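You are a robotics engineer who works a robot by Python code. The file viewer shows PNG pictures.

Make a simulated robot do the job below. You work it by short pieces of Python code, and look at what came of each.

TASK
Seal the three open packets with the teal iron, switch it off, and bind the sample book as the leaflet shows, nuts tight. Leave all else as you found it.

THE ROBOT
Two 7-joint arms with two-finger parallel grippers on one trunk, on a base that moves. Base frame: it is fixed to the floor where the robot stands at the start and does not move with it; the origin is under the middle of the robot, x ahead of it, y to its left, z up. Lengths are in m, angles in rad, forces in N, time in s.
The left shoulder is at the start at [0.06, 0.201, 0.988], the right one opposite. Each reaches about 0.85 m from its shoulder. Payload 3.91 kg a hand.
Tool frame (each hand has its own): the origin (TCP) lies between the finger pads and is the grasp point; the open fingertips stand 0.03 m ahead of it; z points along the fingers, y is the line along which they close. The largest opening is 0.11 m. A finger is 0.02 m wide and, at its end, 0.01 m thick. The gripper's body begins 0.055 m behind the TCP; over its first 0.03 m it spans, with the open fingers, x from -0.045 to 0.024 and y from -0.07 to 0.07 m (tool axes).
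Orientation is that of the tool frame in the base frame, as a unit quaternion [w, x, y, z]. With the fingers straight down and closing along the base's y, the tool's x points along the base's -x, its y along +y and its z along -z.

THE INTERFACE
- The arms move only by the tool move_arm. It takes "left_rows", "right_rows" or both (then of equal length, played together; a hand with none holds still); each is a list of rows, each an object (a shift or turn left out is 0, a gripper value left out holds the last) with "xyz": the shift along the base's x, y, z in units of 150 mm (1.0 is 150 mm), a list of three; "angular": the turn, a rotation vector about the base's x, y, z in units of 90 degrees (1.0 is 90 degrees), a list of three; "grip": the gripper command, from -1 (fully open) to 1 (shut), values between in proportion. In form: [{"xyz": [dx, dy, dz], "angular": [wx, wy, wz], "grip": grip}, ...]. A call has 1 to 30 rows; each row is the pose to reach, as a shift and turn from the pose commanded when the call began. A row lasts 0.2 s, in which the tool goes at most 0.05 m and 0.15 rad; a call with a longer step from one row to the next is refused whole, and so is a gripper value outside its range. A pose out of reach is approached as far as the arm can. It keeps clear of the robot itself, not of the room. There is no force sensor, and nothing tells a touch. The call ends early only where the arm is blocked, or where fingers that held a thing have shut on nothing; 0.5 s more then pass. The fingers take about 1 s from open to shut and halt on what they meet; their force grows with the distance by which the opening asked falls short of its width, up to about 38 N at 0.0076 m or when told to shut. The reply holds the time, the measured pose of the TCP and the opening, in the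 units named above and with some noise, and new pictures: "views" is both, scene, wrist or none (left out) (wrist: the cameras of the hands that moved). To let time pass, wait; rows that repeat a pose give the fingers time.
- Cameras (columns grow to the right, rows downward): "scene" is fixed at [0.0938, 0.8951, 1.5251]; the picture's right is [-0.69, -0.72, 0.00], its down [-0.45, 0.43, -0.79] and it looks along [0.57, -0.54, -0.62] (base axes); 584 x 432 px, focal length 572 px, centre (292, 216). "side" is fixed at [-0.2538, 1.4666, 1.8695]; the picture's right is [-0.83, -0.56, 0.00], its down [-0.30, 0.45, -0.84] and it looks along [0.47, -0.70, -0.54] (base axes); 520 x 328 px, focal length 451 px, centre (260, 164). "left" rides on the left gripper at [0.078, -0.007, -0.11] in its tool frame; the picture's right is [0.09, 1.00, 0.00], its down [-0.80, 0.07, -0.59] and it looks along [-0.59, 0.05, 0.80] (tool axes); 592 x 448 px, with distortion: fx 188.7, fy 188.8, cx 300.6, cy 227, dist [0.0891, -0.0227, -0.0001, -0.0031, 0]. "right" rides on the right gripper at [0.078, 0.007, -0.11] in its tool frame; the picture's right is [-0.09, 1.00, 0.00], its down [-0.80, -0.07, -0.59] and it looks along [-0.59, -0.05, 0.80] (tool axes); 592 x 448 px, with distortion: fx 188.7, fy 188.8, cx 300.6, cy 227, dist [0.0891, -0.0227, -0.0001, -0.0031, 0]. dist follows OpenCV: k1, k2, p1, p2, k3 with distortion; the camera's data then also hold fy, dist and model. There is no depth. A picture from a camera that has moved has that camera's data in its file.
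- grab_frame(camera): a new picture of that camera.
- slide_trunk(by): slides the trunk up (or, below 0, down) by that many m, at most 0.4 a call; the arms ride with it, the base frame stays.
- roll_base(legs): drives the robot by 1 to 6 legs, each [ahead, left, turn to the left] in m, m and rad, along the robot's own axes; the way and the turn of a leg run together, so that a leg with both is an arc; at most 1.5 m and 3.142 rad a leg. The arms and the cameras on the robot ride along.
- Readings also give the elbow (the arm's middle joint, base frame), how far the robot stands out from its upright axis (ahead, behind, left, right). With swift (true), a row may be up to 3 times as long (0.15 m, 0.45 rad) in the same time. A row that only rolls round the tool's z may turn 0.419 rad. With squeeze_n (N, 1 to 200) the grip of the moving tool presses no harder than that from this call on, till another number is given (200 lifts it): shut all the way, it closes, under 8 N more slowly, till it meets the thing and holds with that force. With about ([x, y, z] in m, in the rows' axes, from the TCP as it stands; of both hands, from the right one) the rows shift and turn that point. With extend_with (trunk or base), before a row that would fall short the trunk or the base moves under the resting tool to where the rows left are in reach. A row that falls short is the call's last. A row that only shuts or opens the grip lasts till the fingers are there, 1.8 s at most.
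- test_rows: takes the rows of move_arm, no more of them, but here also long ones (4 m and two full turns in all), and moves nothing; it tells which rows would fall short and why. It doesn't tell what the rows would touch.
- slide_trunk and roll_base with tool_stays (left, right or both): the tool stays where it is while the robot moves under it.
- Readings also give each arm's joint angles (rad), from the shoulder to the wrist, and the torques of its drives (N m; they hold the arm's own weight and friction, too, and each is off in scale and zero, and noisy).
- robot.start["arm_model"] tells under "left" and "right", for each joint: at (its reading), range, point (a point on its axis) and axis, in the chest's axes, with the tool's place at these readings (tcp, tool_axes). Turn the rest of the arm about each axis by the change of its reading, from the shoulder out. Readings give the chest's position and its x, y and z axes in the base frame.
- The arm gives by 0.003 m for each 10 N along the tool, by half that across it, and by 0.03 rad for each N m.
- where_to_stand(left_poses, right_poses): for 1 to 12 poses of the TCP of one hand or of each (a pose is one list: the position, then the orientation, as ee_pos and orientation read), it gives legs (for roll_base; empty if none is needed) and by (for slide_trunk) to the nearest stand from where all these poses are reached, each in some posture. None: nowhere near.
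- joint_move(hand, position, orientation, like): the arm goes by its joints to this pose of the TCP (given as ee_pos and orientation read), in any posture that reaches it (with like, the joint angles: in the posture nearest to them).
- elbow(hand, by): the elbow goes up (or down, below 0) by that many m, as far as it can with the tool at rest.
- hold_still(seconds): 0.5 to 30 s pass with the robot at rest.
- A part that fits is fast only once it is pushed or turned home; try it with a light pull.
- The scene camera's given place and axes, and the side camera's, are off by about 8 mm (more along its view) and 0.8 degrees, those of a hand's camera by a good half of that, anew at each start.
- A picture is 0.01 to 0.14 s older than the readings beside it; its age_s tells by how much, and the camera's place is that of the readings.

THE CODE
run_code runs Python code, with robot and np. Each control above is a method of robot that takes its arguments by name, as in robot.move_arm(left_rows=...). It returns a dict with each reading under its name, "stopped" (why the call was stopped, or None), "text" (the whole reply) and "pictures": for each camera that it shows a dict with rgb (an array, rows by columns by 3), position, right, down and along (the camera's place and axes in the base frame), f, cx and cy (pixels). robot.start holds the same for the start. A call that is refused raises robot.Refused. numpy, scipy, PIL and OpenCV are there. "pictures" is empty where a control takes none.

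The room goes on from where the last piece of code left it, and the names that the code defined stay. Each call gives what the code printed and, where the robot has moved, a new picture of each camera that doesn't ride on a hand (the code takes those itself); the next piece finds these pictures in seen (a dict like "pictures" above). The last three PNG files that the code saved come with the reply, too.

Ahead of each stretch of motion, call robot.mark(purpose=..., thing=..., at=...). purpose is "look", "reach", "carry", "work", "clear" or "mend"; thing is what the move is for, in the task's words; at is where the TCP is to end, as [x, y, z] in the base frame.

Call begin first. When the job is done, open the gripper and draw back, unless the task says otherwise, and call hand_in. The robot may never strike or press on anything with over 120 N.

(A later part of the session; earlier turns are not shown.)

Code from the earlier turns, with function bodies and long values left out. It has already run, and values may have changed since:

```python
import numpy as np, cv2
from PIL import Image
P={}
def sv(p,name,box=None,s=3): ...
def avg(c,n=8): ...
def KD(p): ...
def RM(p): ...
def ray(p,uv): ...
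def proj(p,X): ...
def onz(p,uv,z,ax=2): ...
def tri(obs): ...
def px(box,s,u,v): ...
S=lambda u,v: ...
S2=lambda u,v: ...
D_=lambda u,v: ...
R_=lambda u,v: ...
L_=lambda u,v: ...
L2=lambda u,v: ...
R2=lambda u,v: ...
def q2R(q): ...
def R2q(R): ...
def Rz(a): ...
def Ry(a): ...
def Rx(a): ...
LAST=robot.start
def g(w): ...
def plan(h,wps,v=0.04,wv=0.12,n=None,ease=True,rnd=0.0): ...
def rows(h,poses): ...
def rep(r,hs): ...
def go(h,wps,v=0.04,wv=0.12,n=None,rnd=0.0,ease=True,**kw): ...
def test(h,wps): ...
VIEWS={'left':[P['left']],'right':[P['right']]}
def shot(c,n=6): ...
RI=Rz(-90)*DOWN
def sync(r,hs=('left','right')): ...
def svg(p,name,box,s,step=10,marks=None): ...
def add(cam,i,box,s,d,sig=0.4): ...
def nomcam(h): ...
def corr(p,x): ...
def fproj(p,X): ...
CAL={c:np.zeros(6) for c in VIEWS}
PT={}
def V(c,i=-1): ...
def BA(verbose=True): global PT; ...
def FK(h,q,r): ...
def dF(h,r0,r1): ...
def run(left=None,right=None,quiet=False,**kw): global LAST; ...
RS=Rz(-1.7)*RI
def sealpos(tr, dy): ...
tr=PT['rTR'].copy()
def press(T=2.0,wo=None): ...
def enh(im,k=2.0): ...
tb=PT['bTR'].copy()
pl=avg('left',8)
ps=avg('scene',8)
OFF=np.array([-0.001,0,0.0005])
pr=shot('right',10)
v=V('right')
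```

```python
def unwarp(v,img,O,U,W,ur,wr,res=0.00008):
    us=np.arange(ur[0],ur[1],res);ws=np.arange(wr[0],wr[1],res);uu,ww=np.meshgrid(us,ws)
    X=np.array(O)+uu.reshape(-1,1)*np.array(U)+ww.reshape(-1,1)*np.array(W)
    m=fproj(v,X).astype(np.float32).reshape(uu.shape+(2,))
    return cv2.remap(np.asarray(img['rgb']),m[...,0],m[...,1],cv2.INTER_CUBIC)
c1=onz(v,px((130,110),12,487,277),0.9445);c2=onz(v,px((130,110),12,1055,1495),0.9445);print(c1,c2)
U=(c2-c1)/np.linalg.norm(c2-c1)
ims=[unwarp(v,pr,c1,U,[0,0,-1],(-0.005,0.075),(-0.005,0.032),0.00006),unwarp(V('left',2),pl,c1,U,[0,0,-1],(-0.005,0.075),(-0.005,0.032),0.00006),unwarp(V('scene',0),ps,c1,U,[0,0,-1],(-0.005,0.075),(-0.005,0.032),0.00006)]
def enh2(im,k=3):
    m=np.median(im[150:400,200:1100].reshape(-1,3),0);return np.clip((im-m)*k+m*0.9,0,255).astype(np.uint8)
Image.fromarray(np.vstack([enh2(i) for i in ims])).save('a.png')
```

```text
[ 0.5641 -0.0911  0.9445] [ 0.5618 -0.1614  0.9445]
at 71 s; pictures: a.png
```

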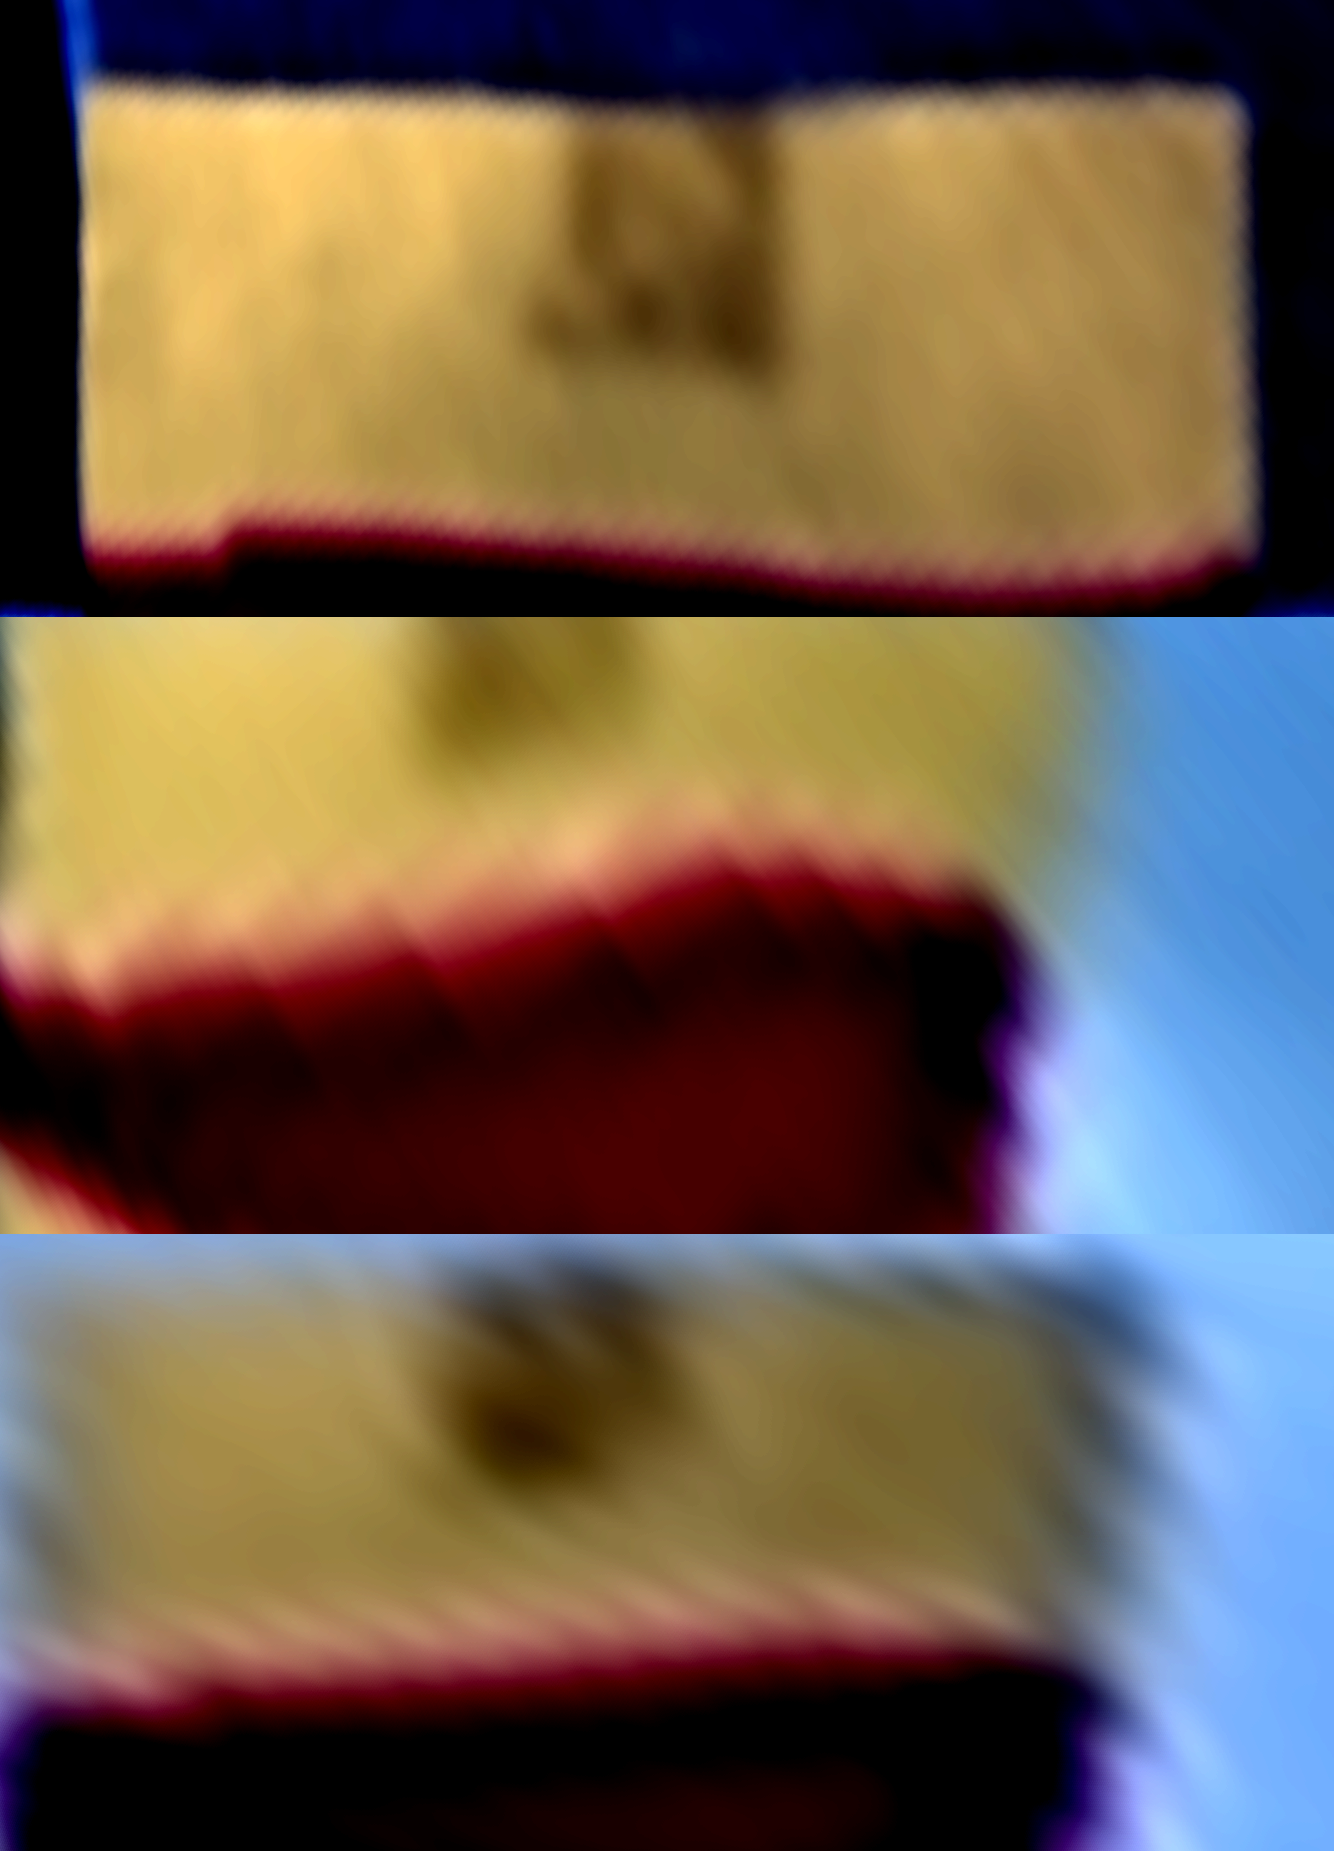

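```python
robot.mark(purpose='work',thing='seal the blue packet with the teal iron',at=sealpos(tb,0.0245).tolist())
r=go('right',[(sealpos(tb,0.0245)+OFF,RS)],quiet=True)
a=press(4.0)
robot.mark(purpose='work',thing='seal the blue packet with the teal iron',at=sealpos(tb,-0.025).tolist())
r=go('right',[(sealpos(tb,-0.025)+OFF,RS)],v=0.018)
pr=shot('right',8);v=V('right');pl=avg('left',8);ps=avg('scene',8)
svg(pr,'b.png',(60,0,420,220),5)
Image.fromarray(np.vstack([svg(pl,None,(40,95,200,205),9),svg(ps,None,(440,105,520,160),18)])).save('c.png')
```

```text
closed at 72.6 0.0234 open at 77.4 0.0293 [0.6251, -0.1522, 0.9496]
t 78.8 stopped None
right cmd [ 0.621  -0.2019  0.9505] meas [ 0.6232 -0.2024  0.9503] rot err [-0.0014  0.0043 -0.0014] w 0.0293
   q [-0.119  0.431 -0.131  1.574 -0.325  1.162  1.737] tau [ -5.   -10.32   2.    -5.81  -0.02   0.    -0.01]
right view 18 [ 0.6327 -0.1235  1.0613]
at 79 s; pictures: scene, side, b.png, c.png
```

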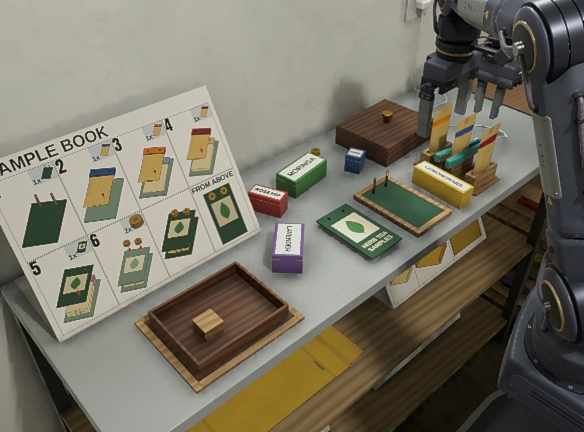

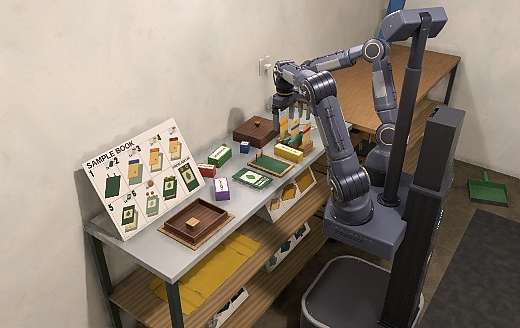

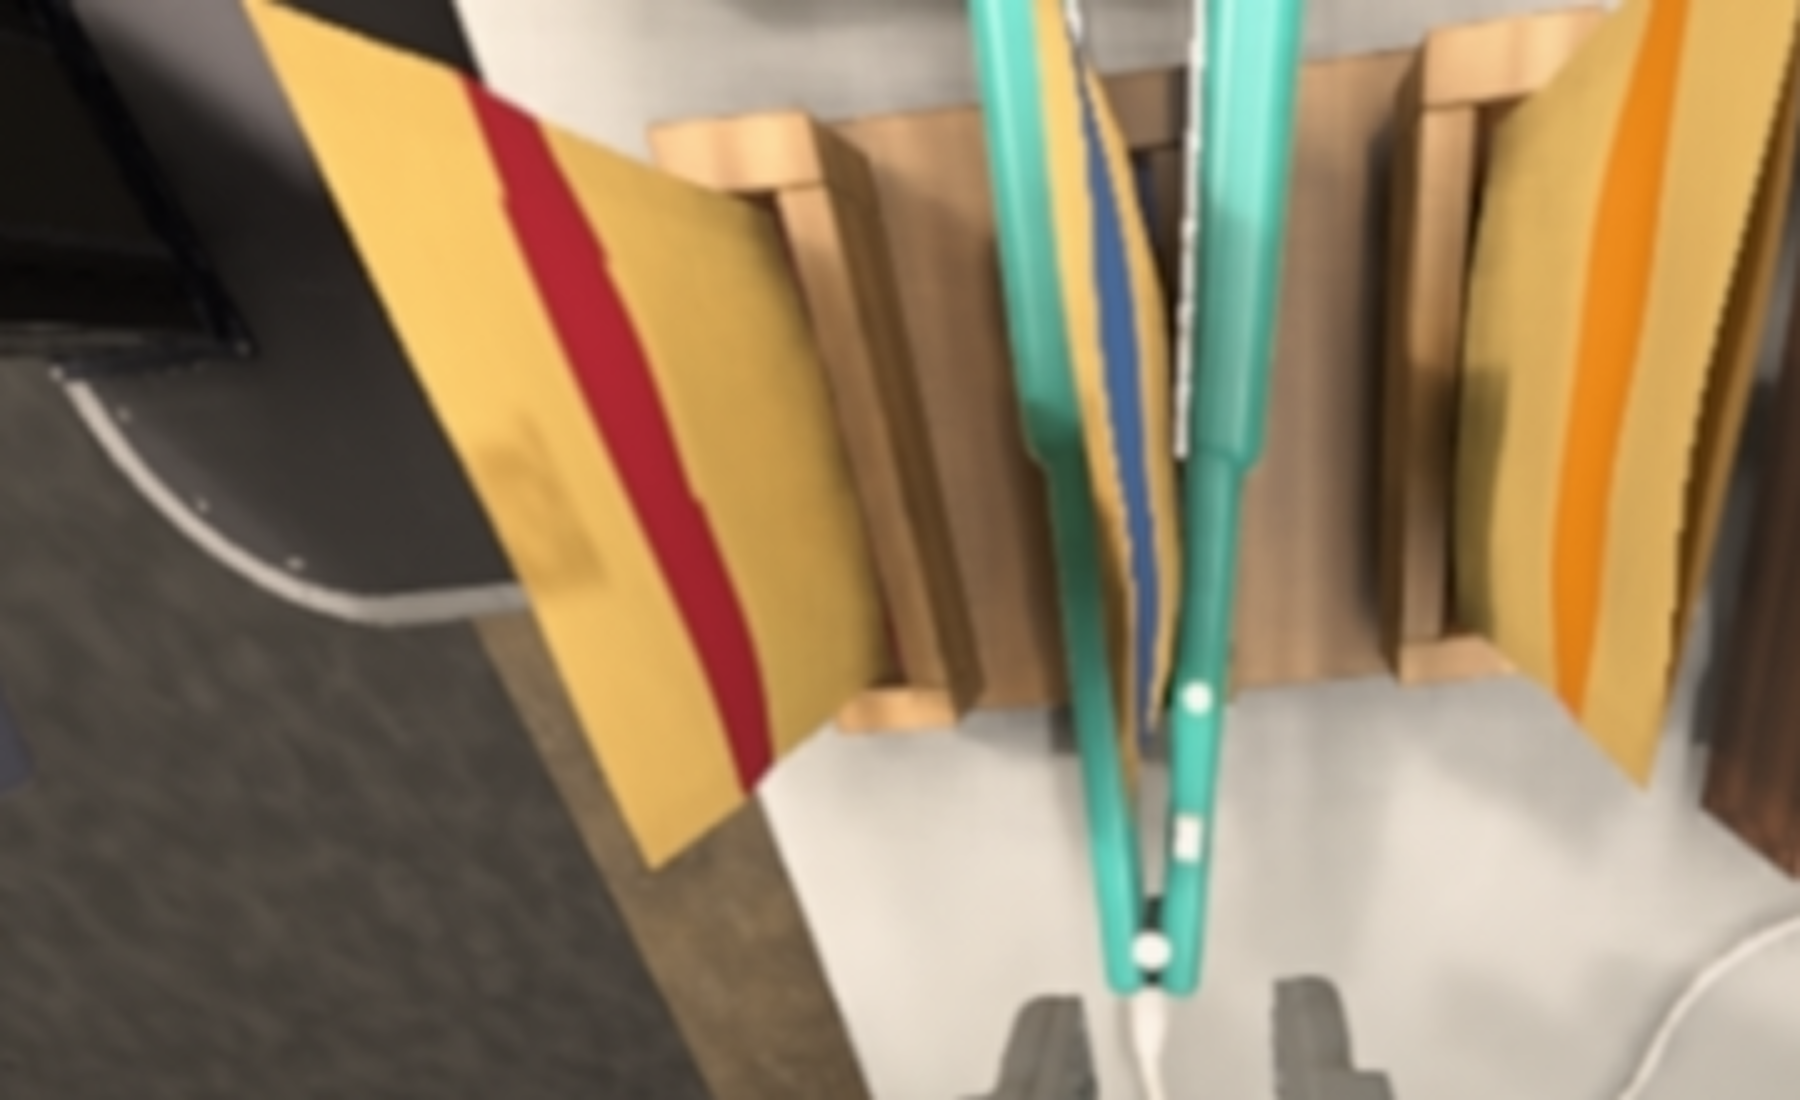

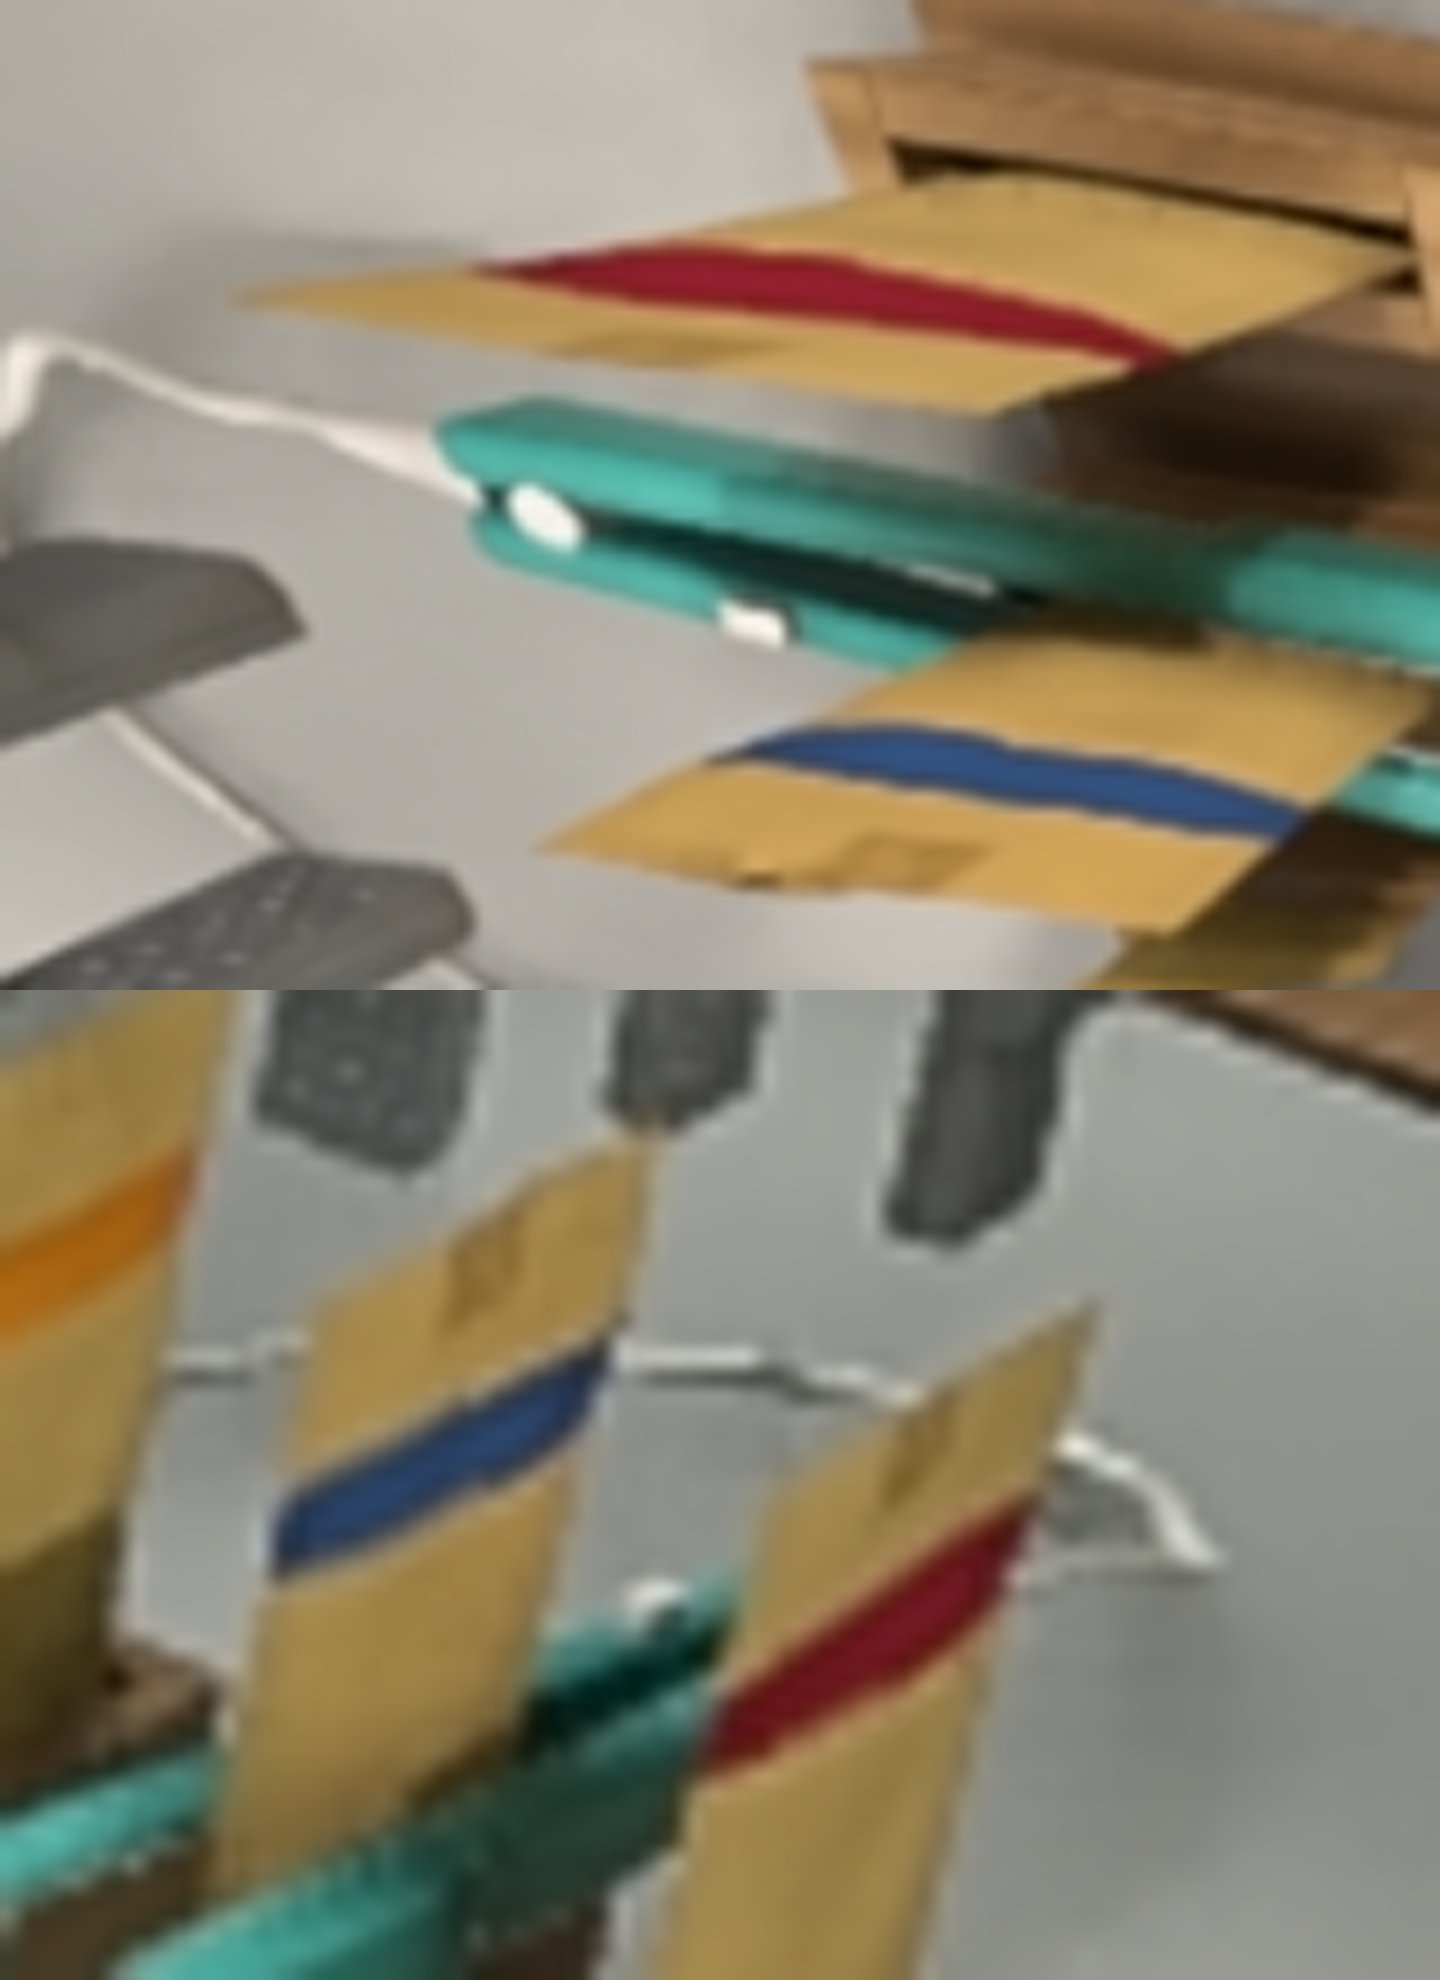

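```python
Image.fromarray(np.hstack([svg(VIEWS['right'][17],None,(220,60,350,280),6),svg(a,None,(220,60,350,280),6)])).save('a.png')
svg(pl,'b.png',(30,80,290,260),7)
svg(ps,'c.png',(400,80,540,210),12)
```

```text
at 79 s; pictures: a.png, b.png, c.png
```

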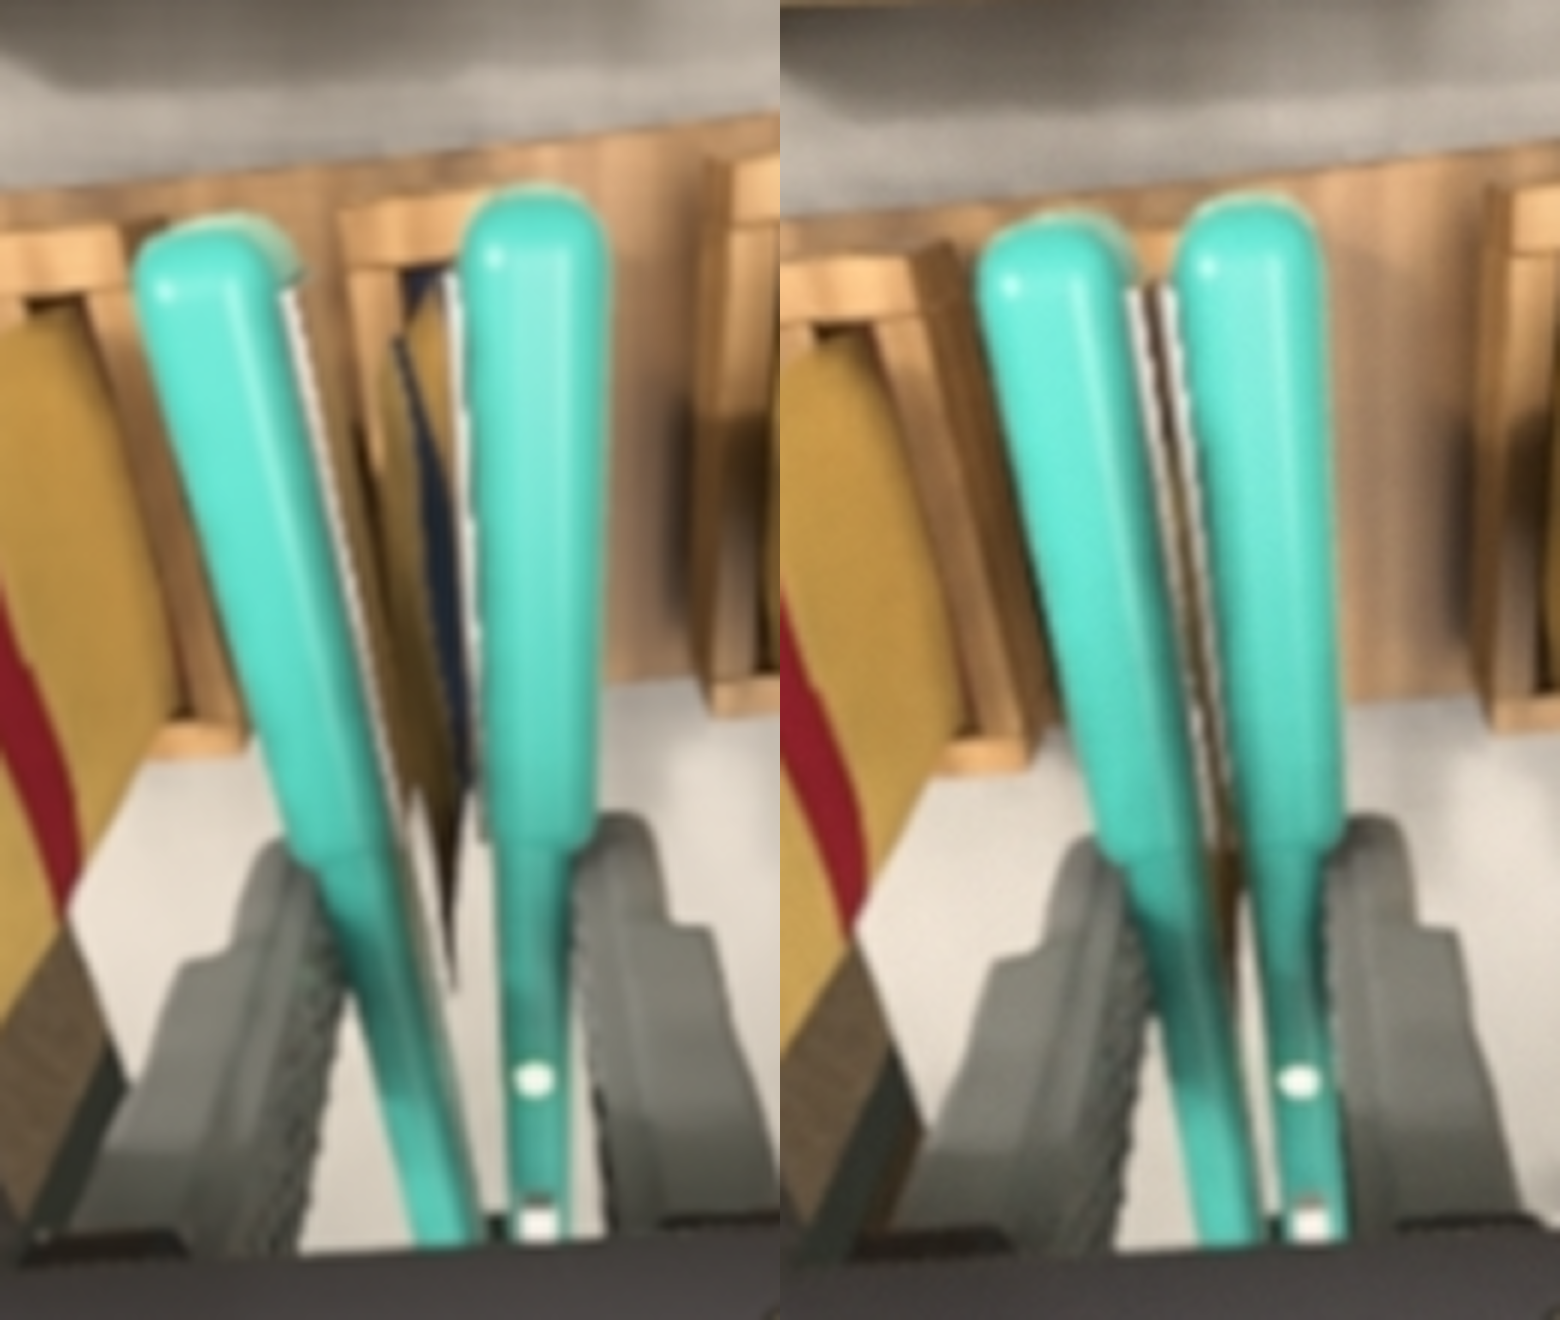

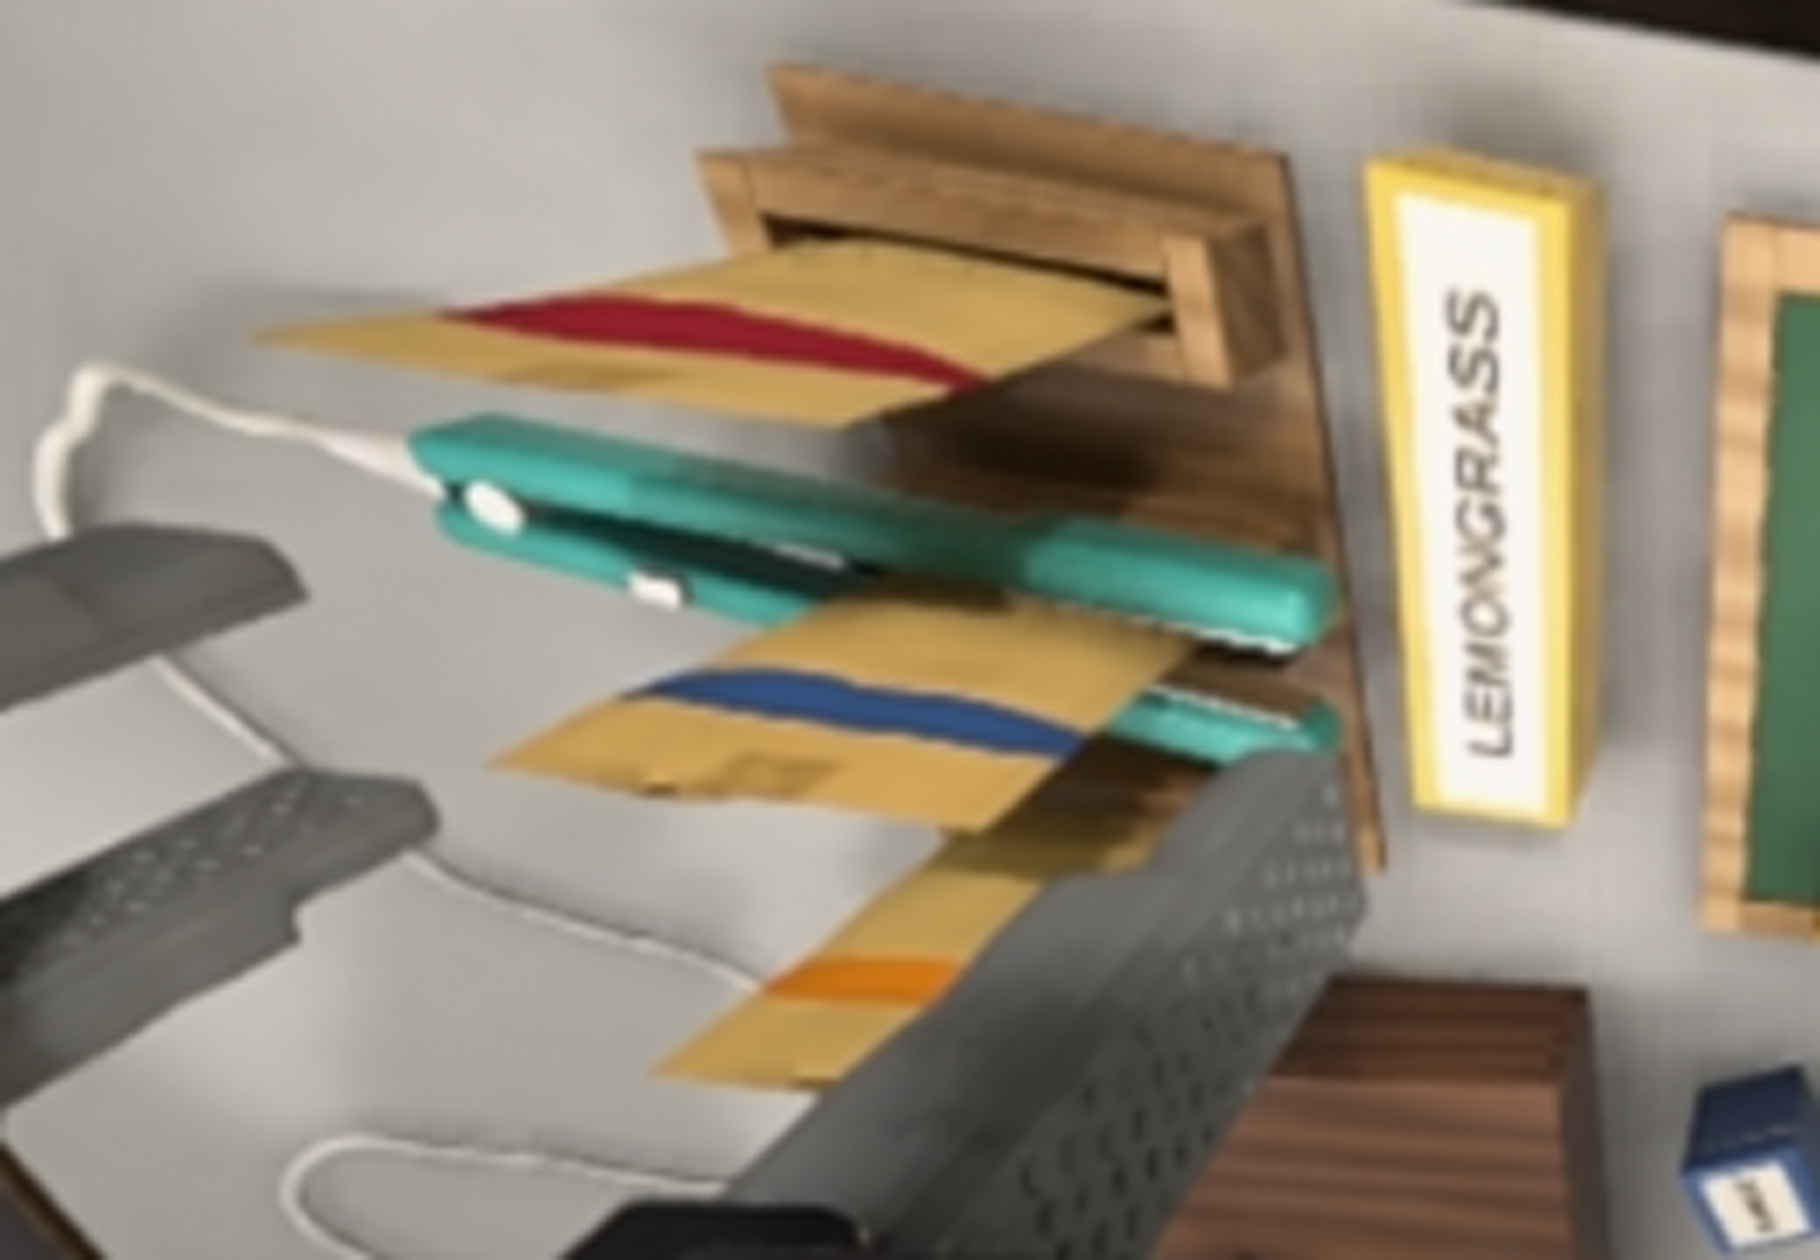

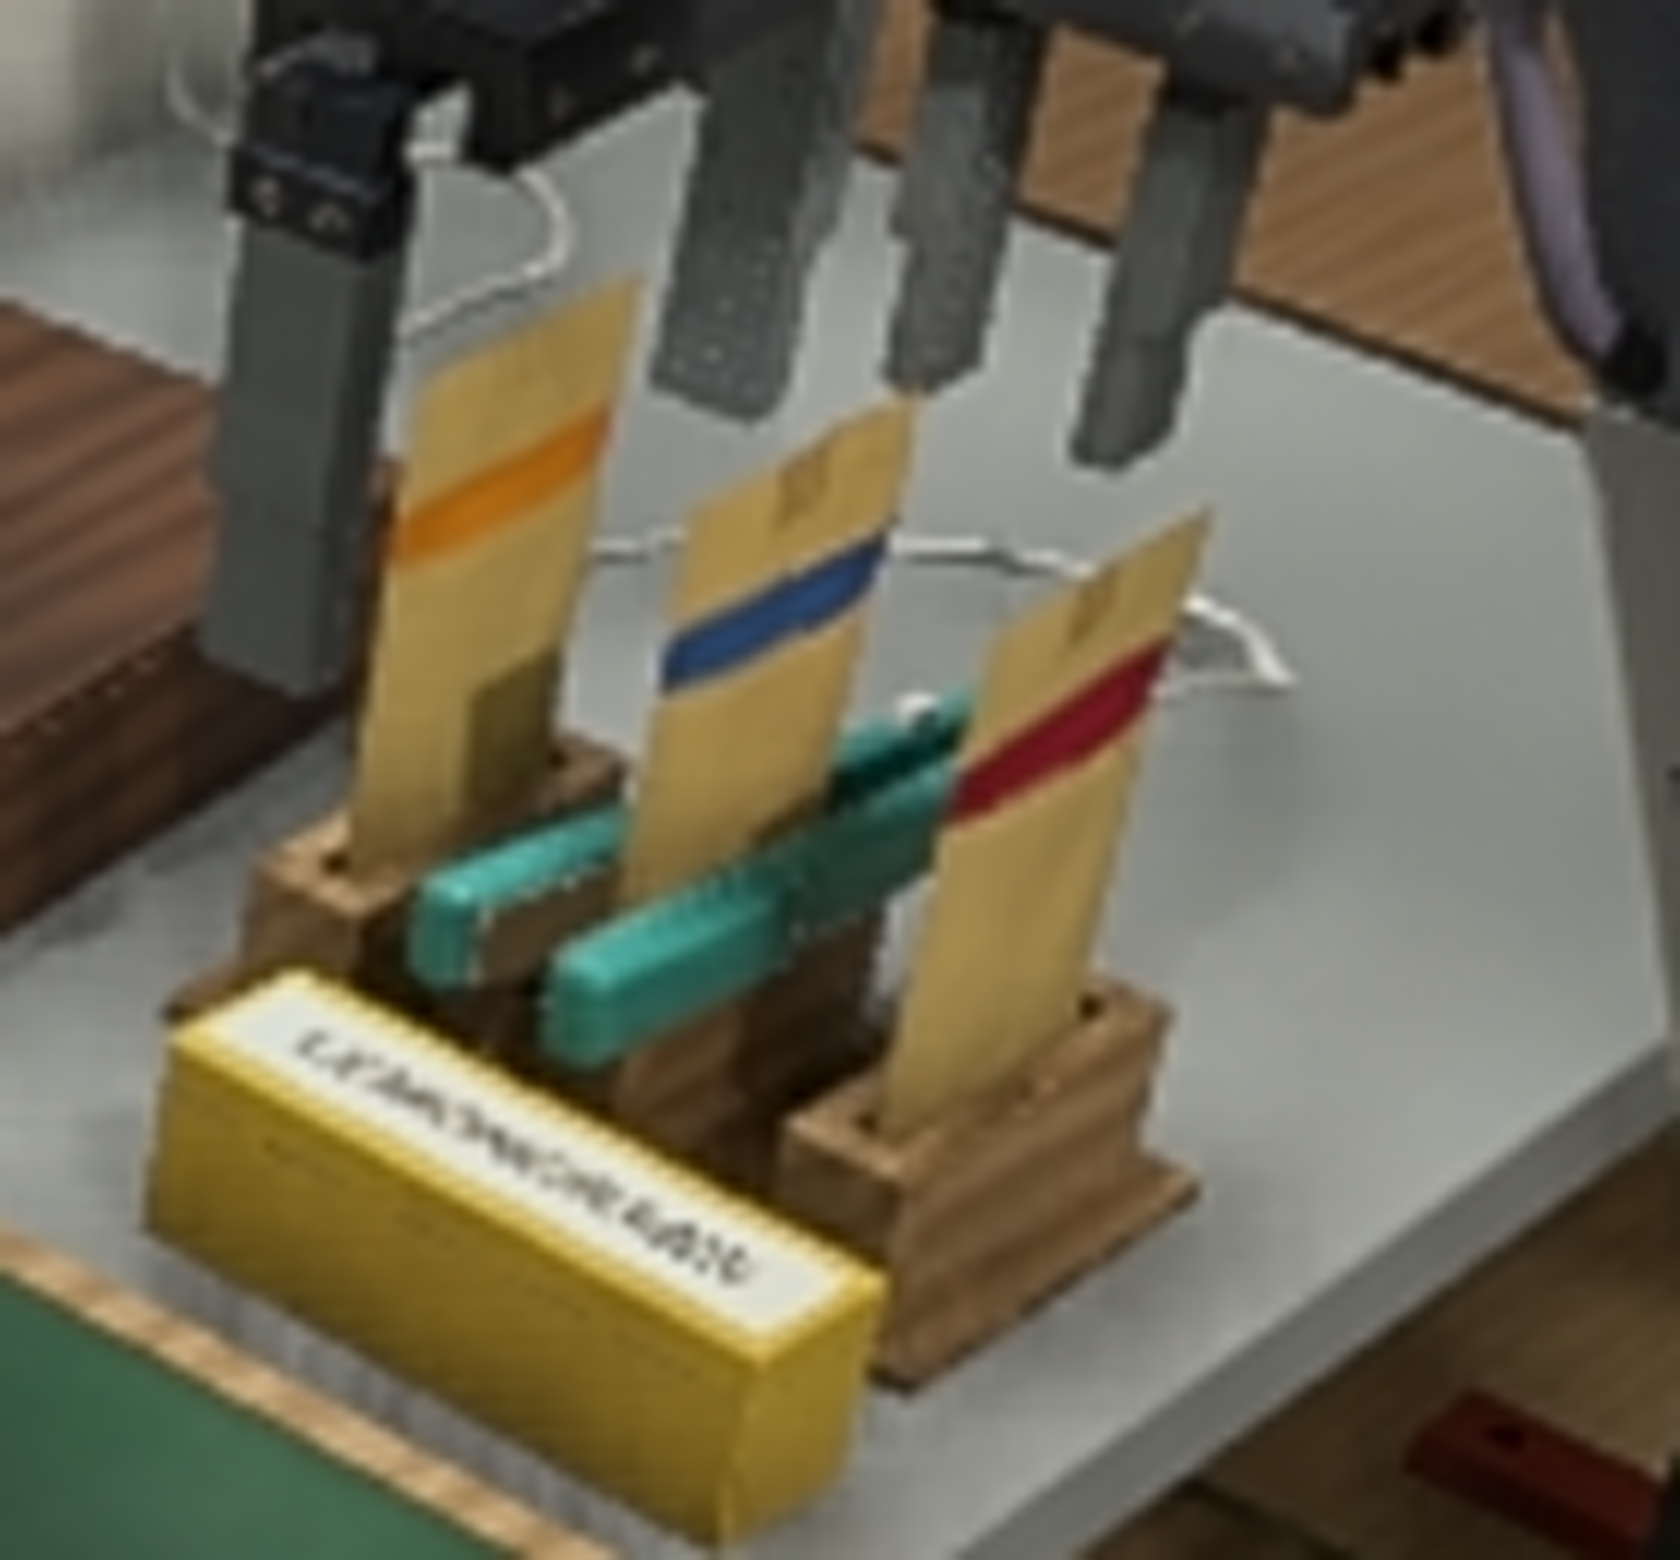

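```python
v=V('right',18);vl=corr(pl,CAL['left']);vs=V('scene',0)
Bq=(60,0);Bl=(30,80)
for k,a_,b_ in [('hinge',(1151,950),(495,507)),('sw',(1188,840),(657,590)),('rTR',(652,872),(247,338)),('oTR',(1645,790),(648,1073))]:
    print(k,*tri([(v,px(Bq,5,*a_)),(vl,px(Bl,7,*b_))]))
print('led',onz(v,px(Bq,5,1197,696),0.865),'psF',onz(v,px(Bq,5,1181,457),0.862),'headN',onz(v,px(Bq,5,1045,470),0.86),'headF',onz(v,px(Bq,5,1245,475),0.86))
print('peN',onz(vl,px(Bl,7,1288,650),0.862),'peF',onz(vl,px(Bl,7,1296,722),0.862))
ims=[]
for vv,im,a_,b_ in [(vl,pl,px(Bl,7,978,833),px(Bl,7,485,766)),(vl,pl,px(Bl,7,838,428),px(Bl,7,247,338)),(vs,ps,px((400,80),12,692,515),px((400,80),12,922,388)),(vs,ps,px((400,80),12,998,630),px((400,80),12,1215,505))]:
    c1=onz(vv,a_,0.9448);c2=onz(vv,b_,0.9448);print(c1,c2);U=(c2-c1)/0.07
    ims.append(enh2(unwarp(vv,im,c1,U,[0,0,-1],(-0.005,0.075),(-0.005,0.032),0.00009)[:,:888]))
def enh2(im,k=3):
    m=np.median(im[100:300,100:800].reshape(-1,3),0);return np.clip((im-m)*k+m*0.9,0,255).astype(np.uint8)
Image.fromarray(np.vstack([np.hstack(ims[0::2]),np.hstack(ims[1::2])])).save('a.png')
c1=onz(v,px(Bq,5,238,-5),0.9445);c2=onz(v,px(Bq,5,652,872),0.9445);print(c1,c2);U=(c2-c1)/0.07
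Image.fromarray(enh2(unwarp(v,pr,c1,U,[0,0,-1],(-0.005,0.075),(-0.005,0.032),0.00006))).save('b.png')
```

```text
hinge [ 0.6121 -0.2123  0.8655] [-0.2  0.4  0.3  0.2]
sw [ 0.6239 -0.1874  0.8693] [-0.2  0.3  0.3  0.2]
rTR [ 0.5637 -0.1582  0.946 ] [ 0.3 -0.5 -0.5 -0.1]
oTR [ 0.6827 -0.1613  0.9472] [-0.2  0.1  0.3  0.5]
led [ 0.629  -0.1619  0.865 ] psF [ 0.6307 -0.1268  0.862 ] headN [ 0.6074 -0.1261  0.86  ] headF [ 0.6412 -0.1304  0.86  ]
peN [ 0.6253 -0.0733  0.862 ] peF [ 0.6418 -0.0747  0.862 ]
[ 0.6281 -0.0931  0.9448] [ 0.6236 -0.1608  0.9448]
[ 0.5668 -0.0914  0.9448] [ 0.5641 -0.159   0.9448]
[ 0.6256 -0.09    0.9448] [ 0.6233 -0.1605  0.9448]
[ 0.5668 -0.0936  0.9448] [ 0.564  -0.1601  0.9448]
[ 0.5644 -0.089   0.9445] [ 0.5624 -0.159   0.9445]
at 79 s; pictures: a.png, b.png
```

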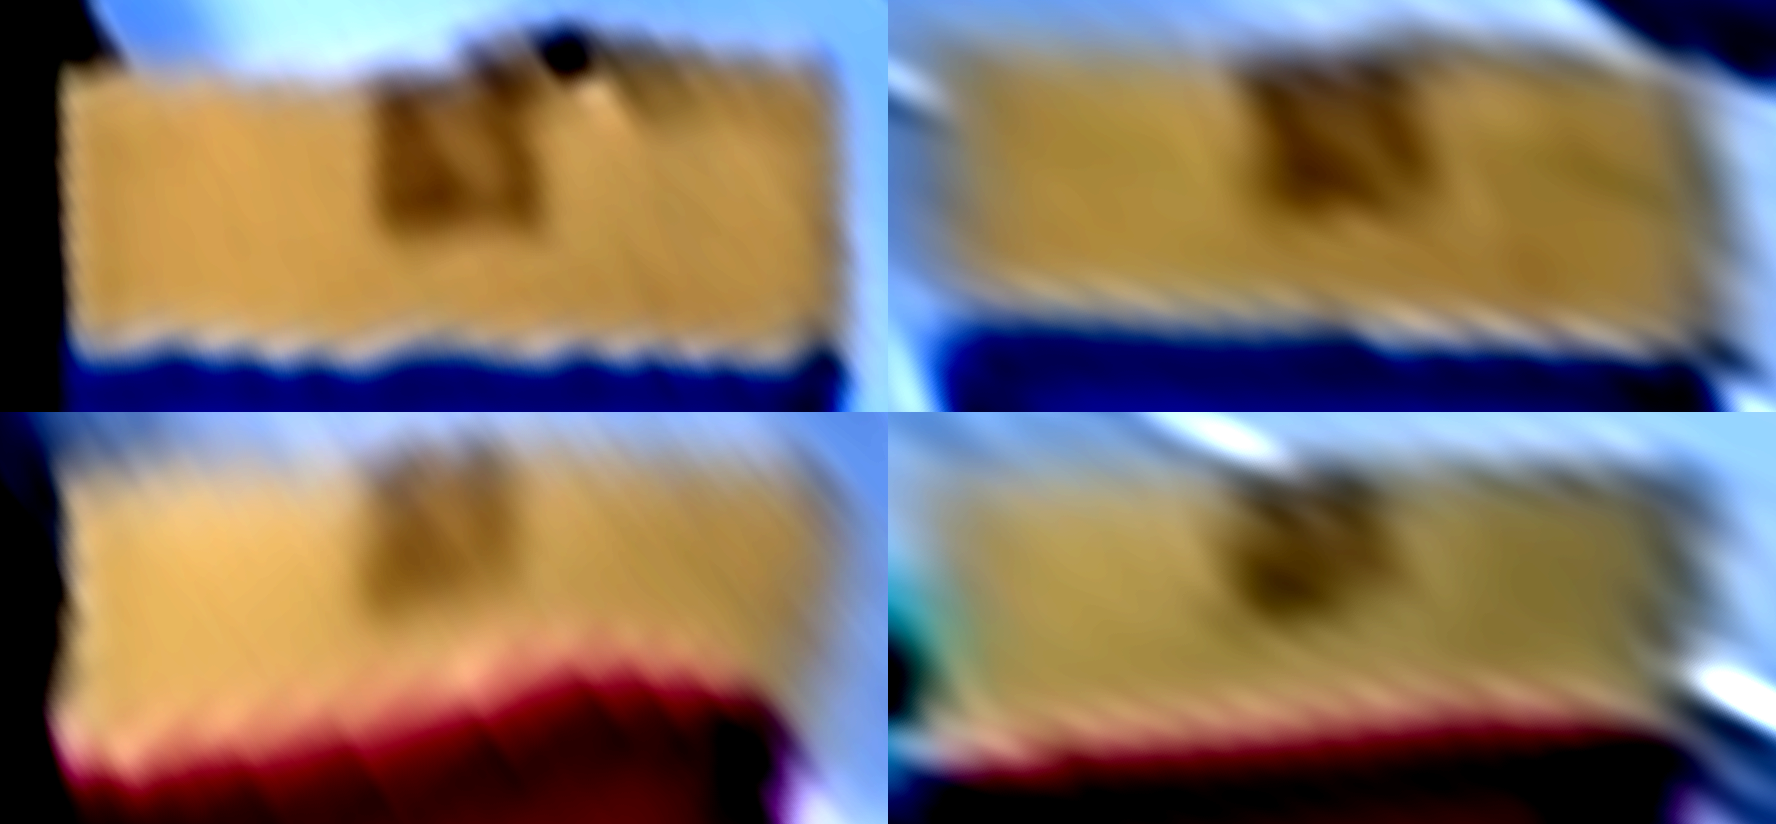

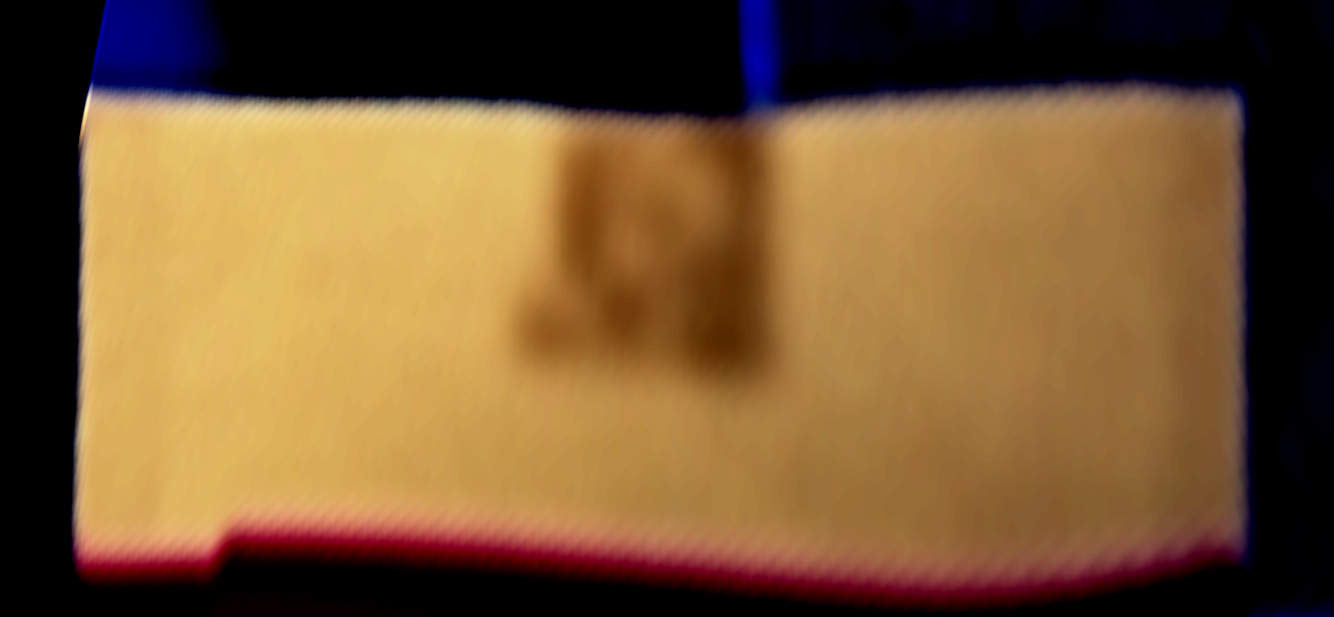

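```python
RH=Rz(-8.3)*RI
HP=np.array([0.6103,-0.2183,0.8745])
robot.mark(purpose='mend',thing='teal iron',at=HP.tolist())
r0=LAST
ps_=plan('right',[(HP+[0,0,0.03],RH,0.046),(HP,RH,0.046)],v=0.022)
ps_+=[(HP,RH,0.013)]
r=run(right=ps_,squeeze_n=22);print(dF('right',r0,r))
pr=shot('right',2);pl=avg('left',2)
svg(pr,'a.png',(120,0,440,280),4);svg(pl,'b.png',(30,80,290,260),5)
```

```text
t 81.8 stopped None
right cmd [ 0.6103 -0.2183  0.8745] meas [ 0.6115 -0.2172  0.8739] rot err [0.0002 0.0028 0.0019] w 0.0233
   q [-0.065  0.511 -0.188  1.705 -0.326  0.925  1.815] tau [ -5.06 -11.95   2.02  -4.7    0.11   0.07  -0.04]
[-4.3474  0.0044  4.2955]
right view 19 [ 0.6302 -0.1412  0.9848]
at 82 s; pictures: scene, side, a.png, b.png
```

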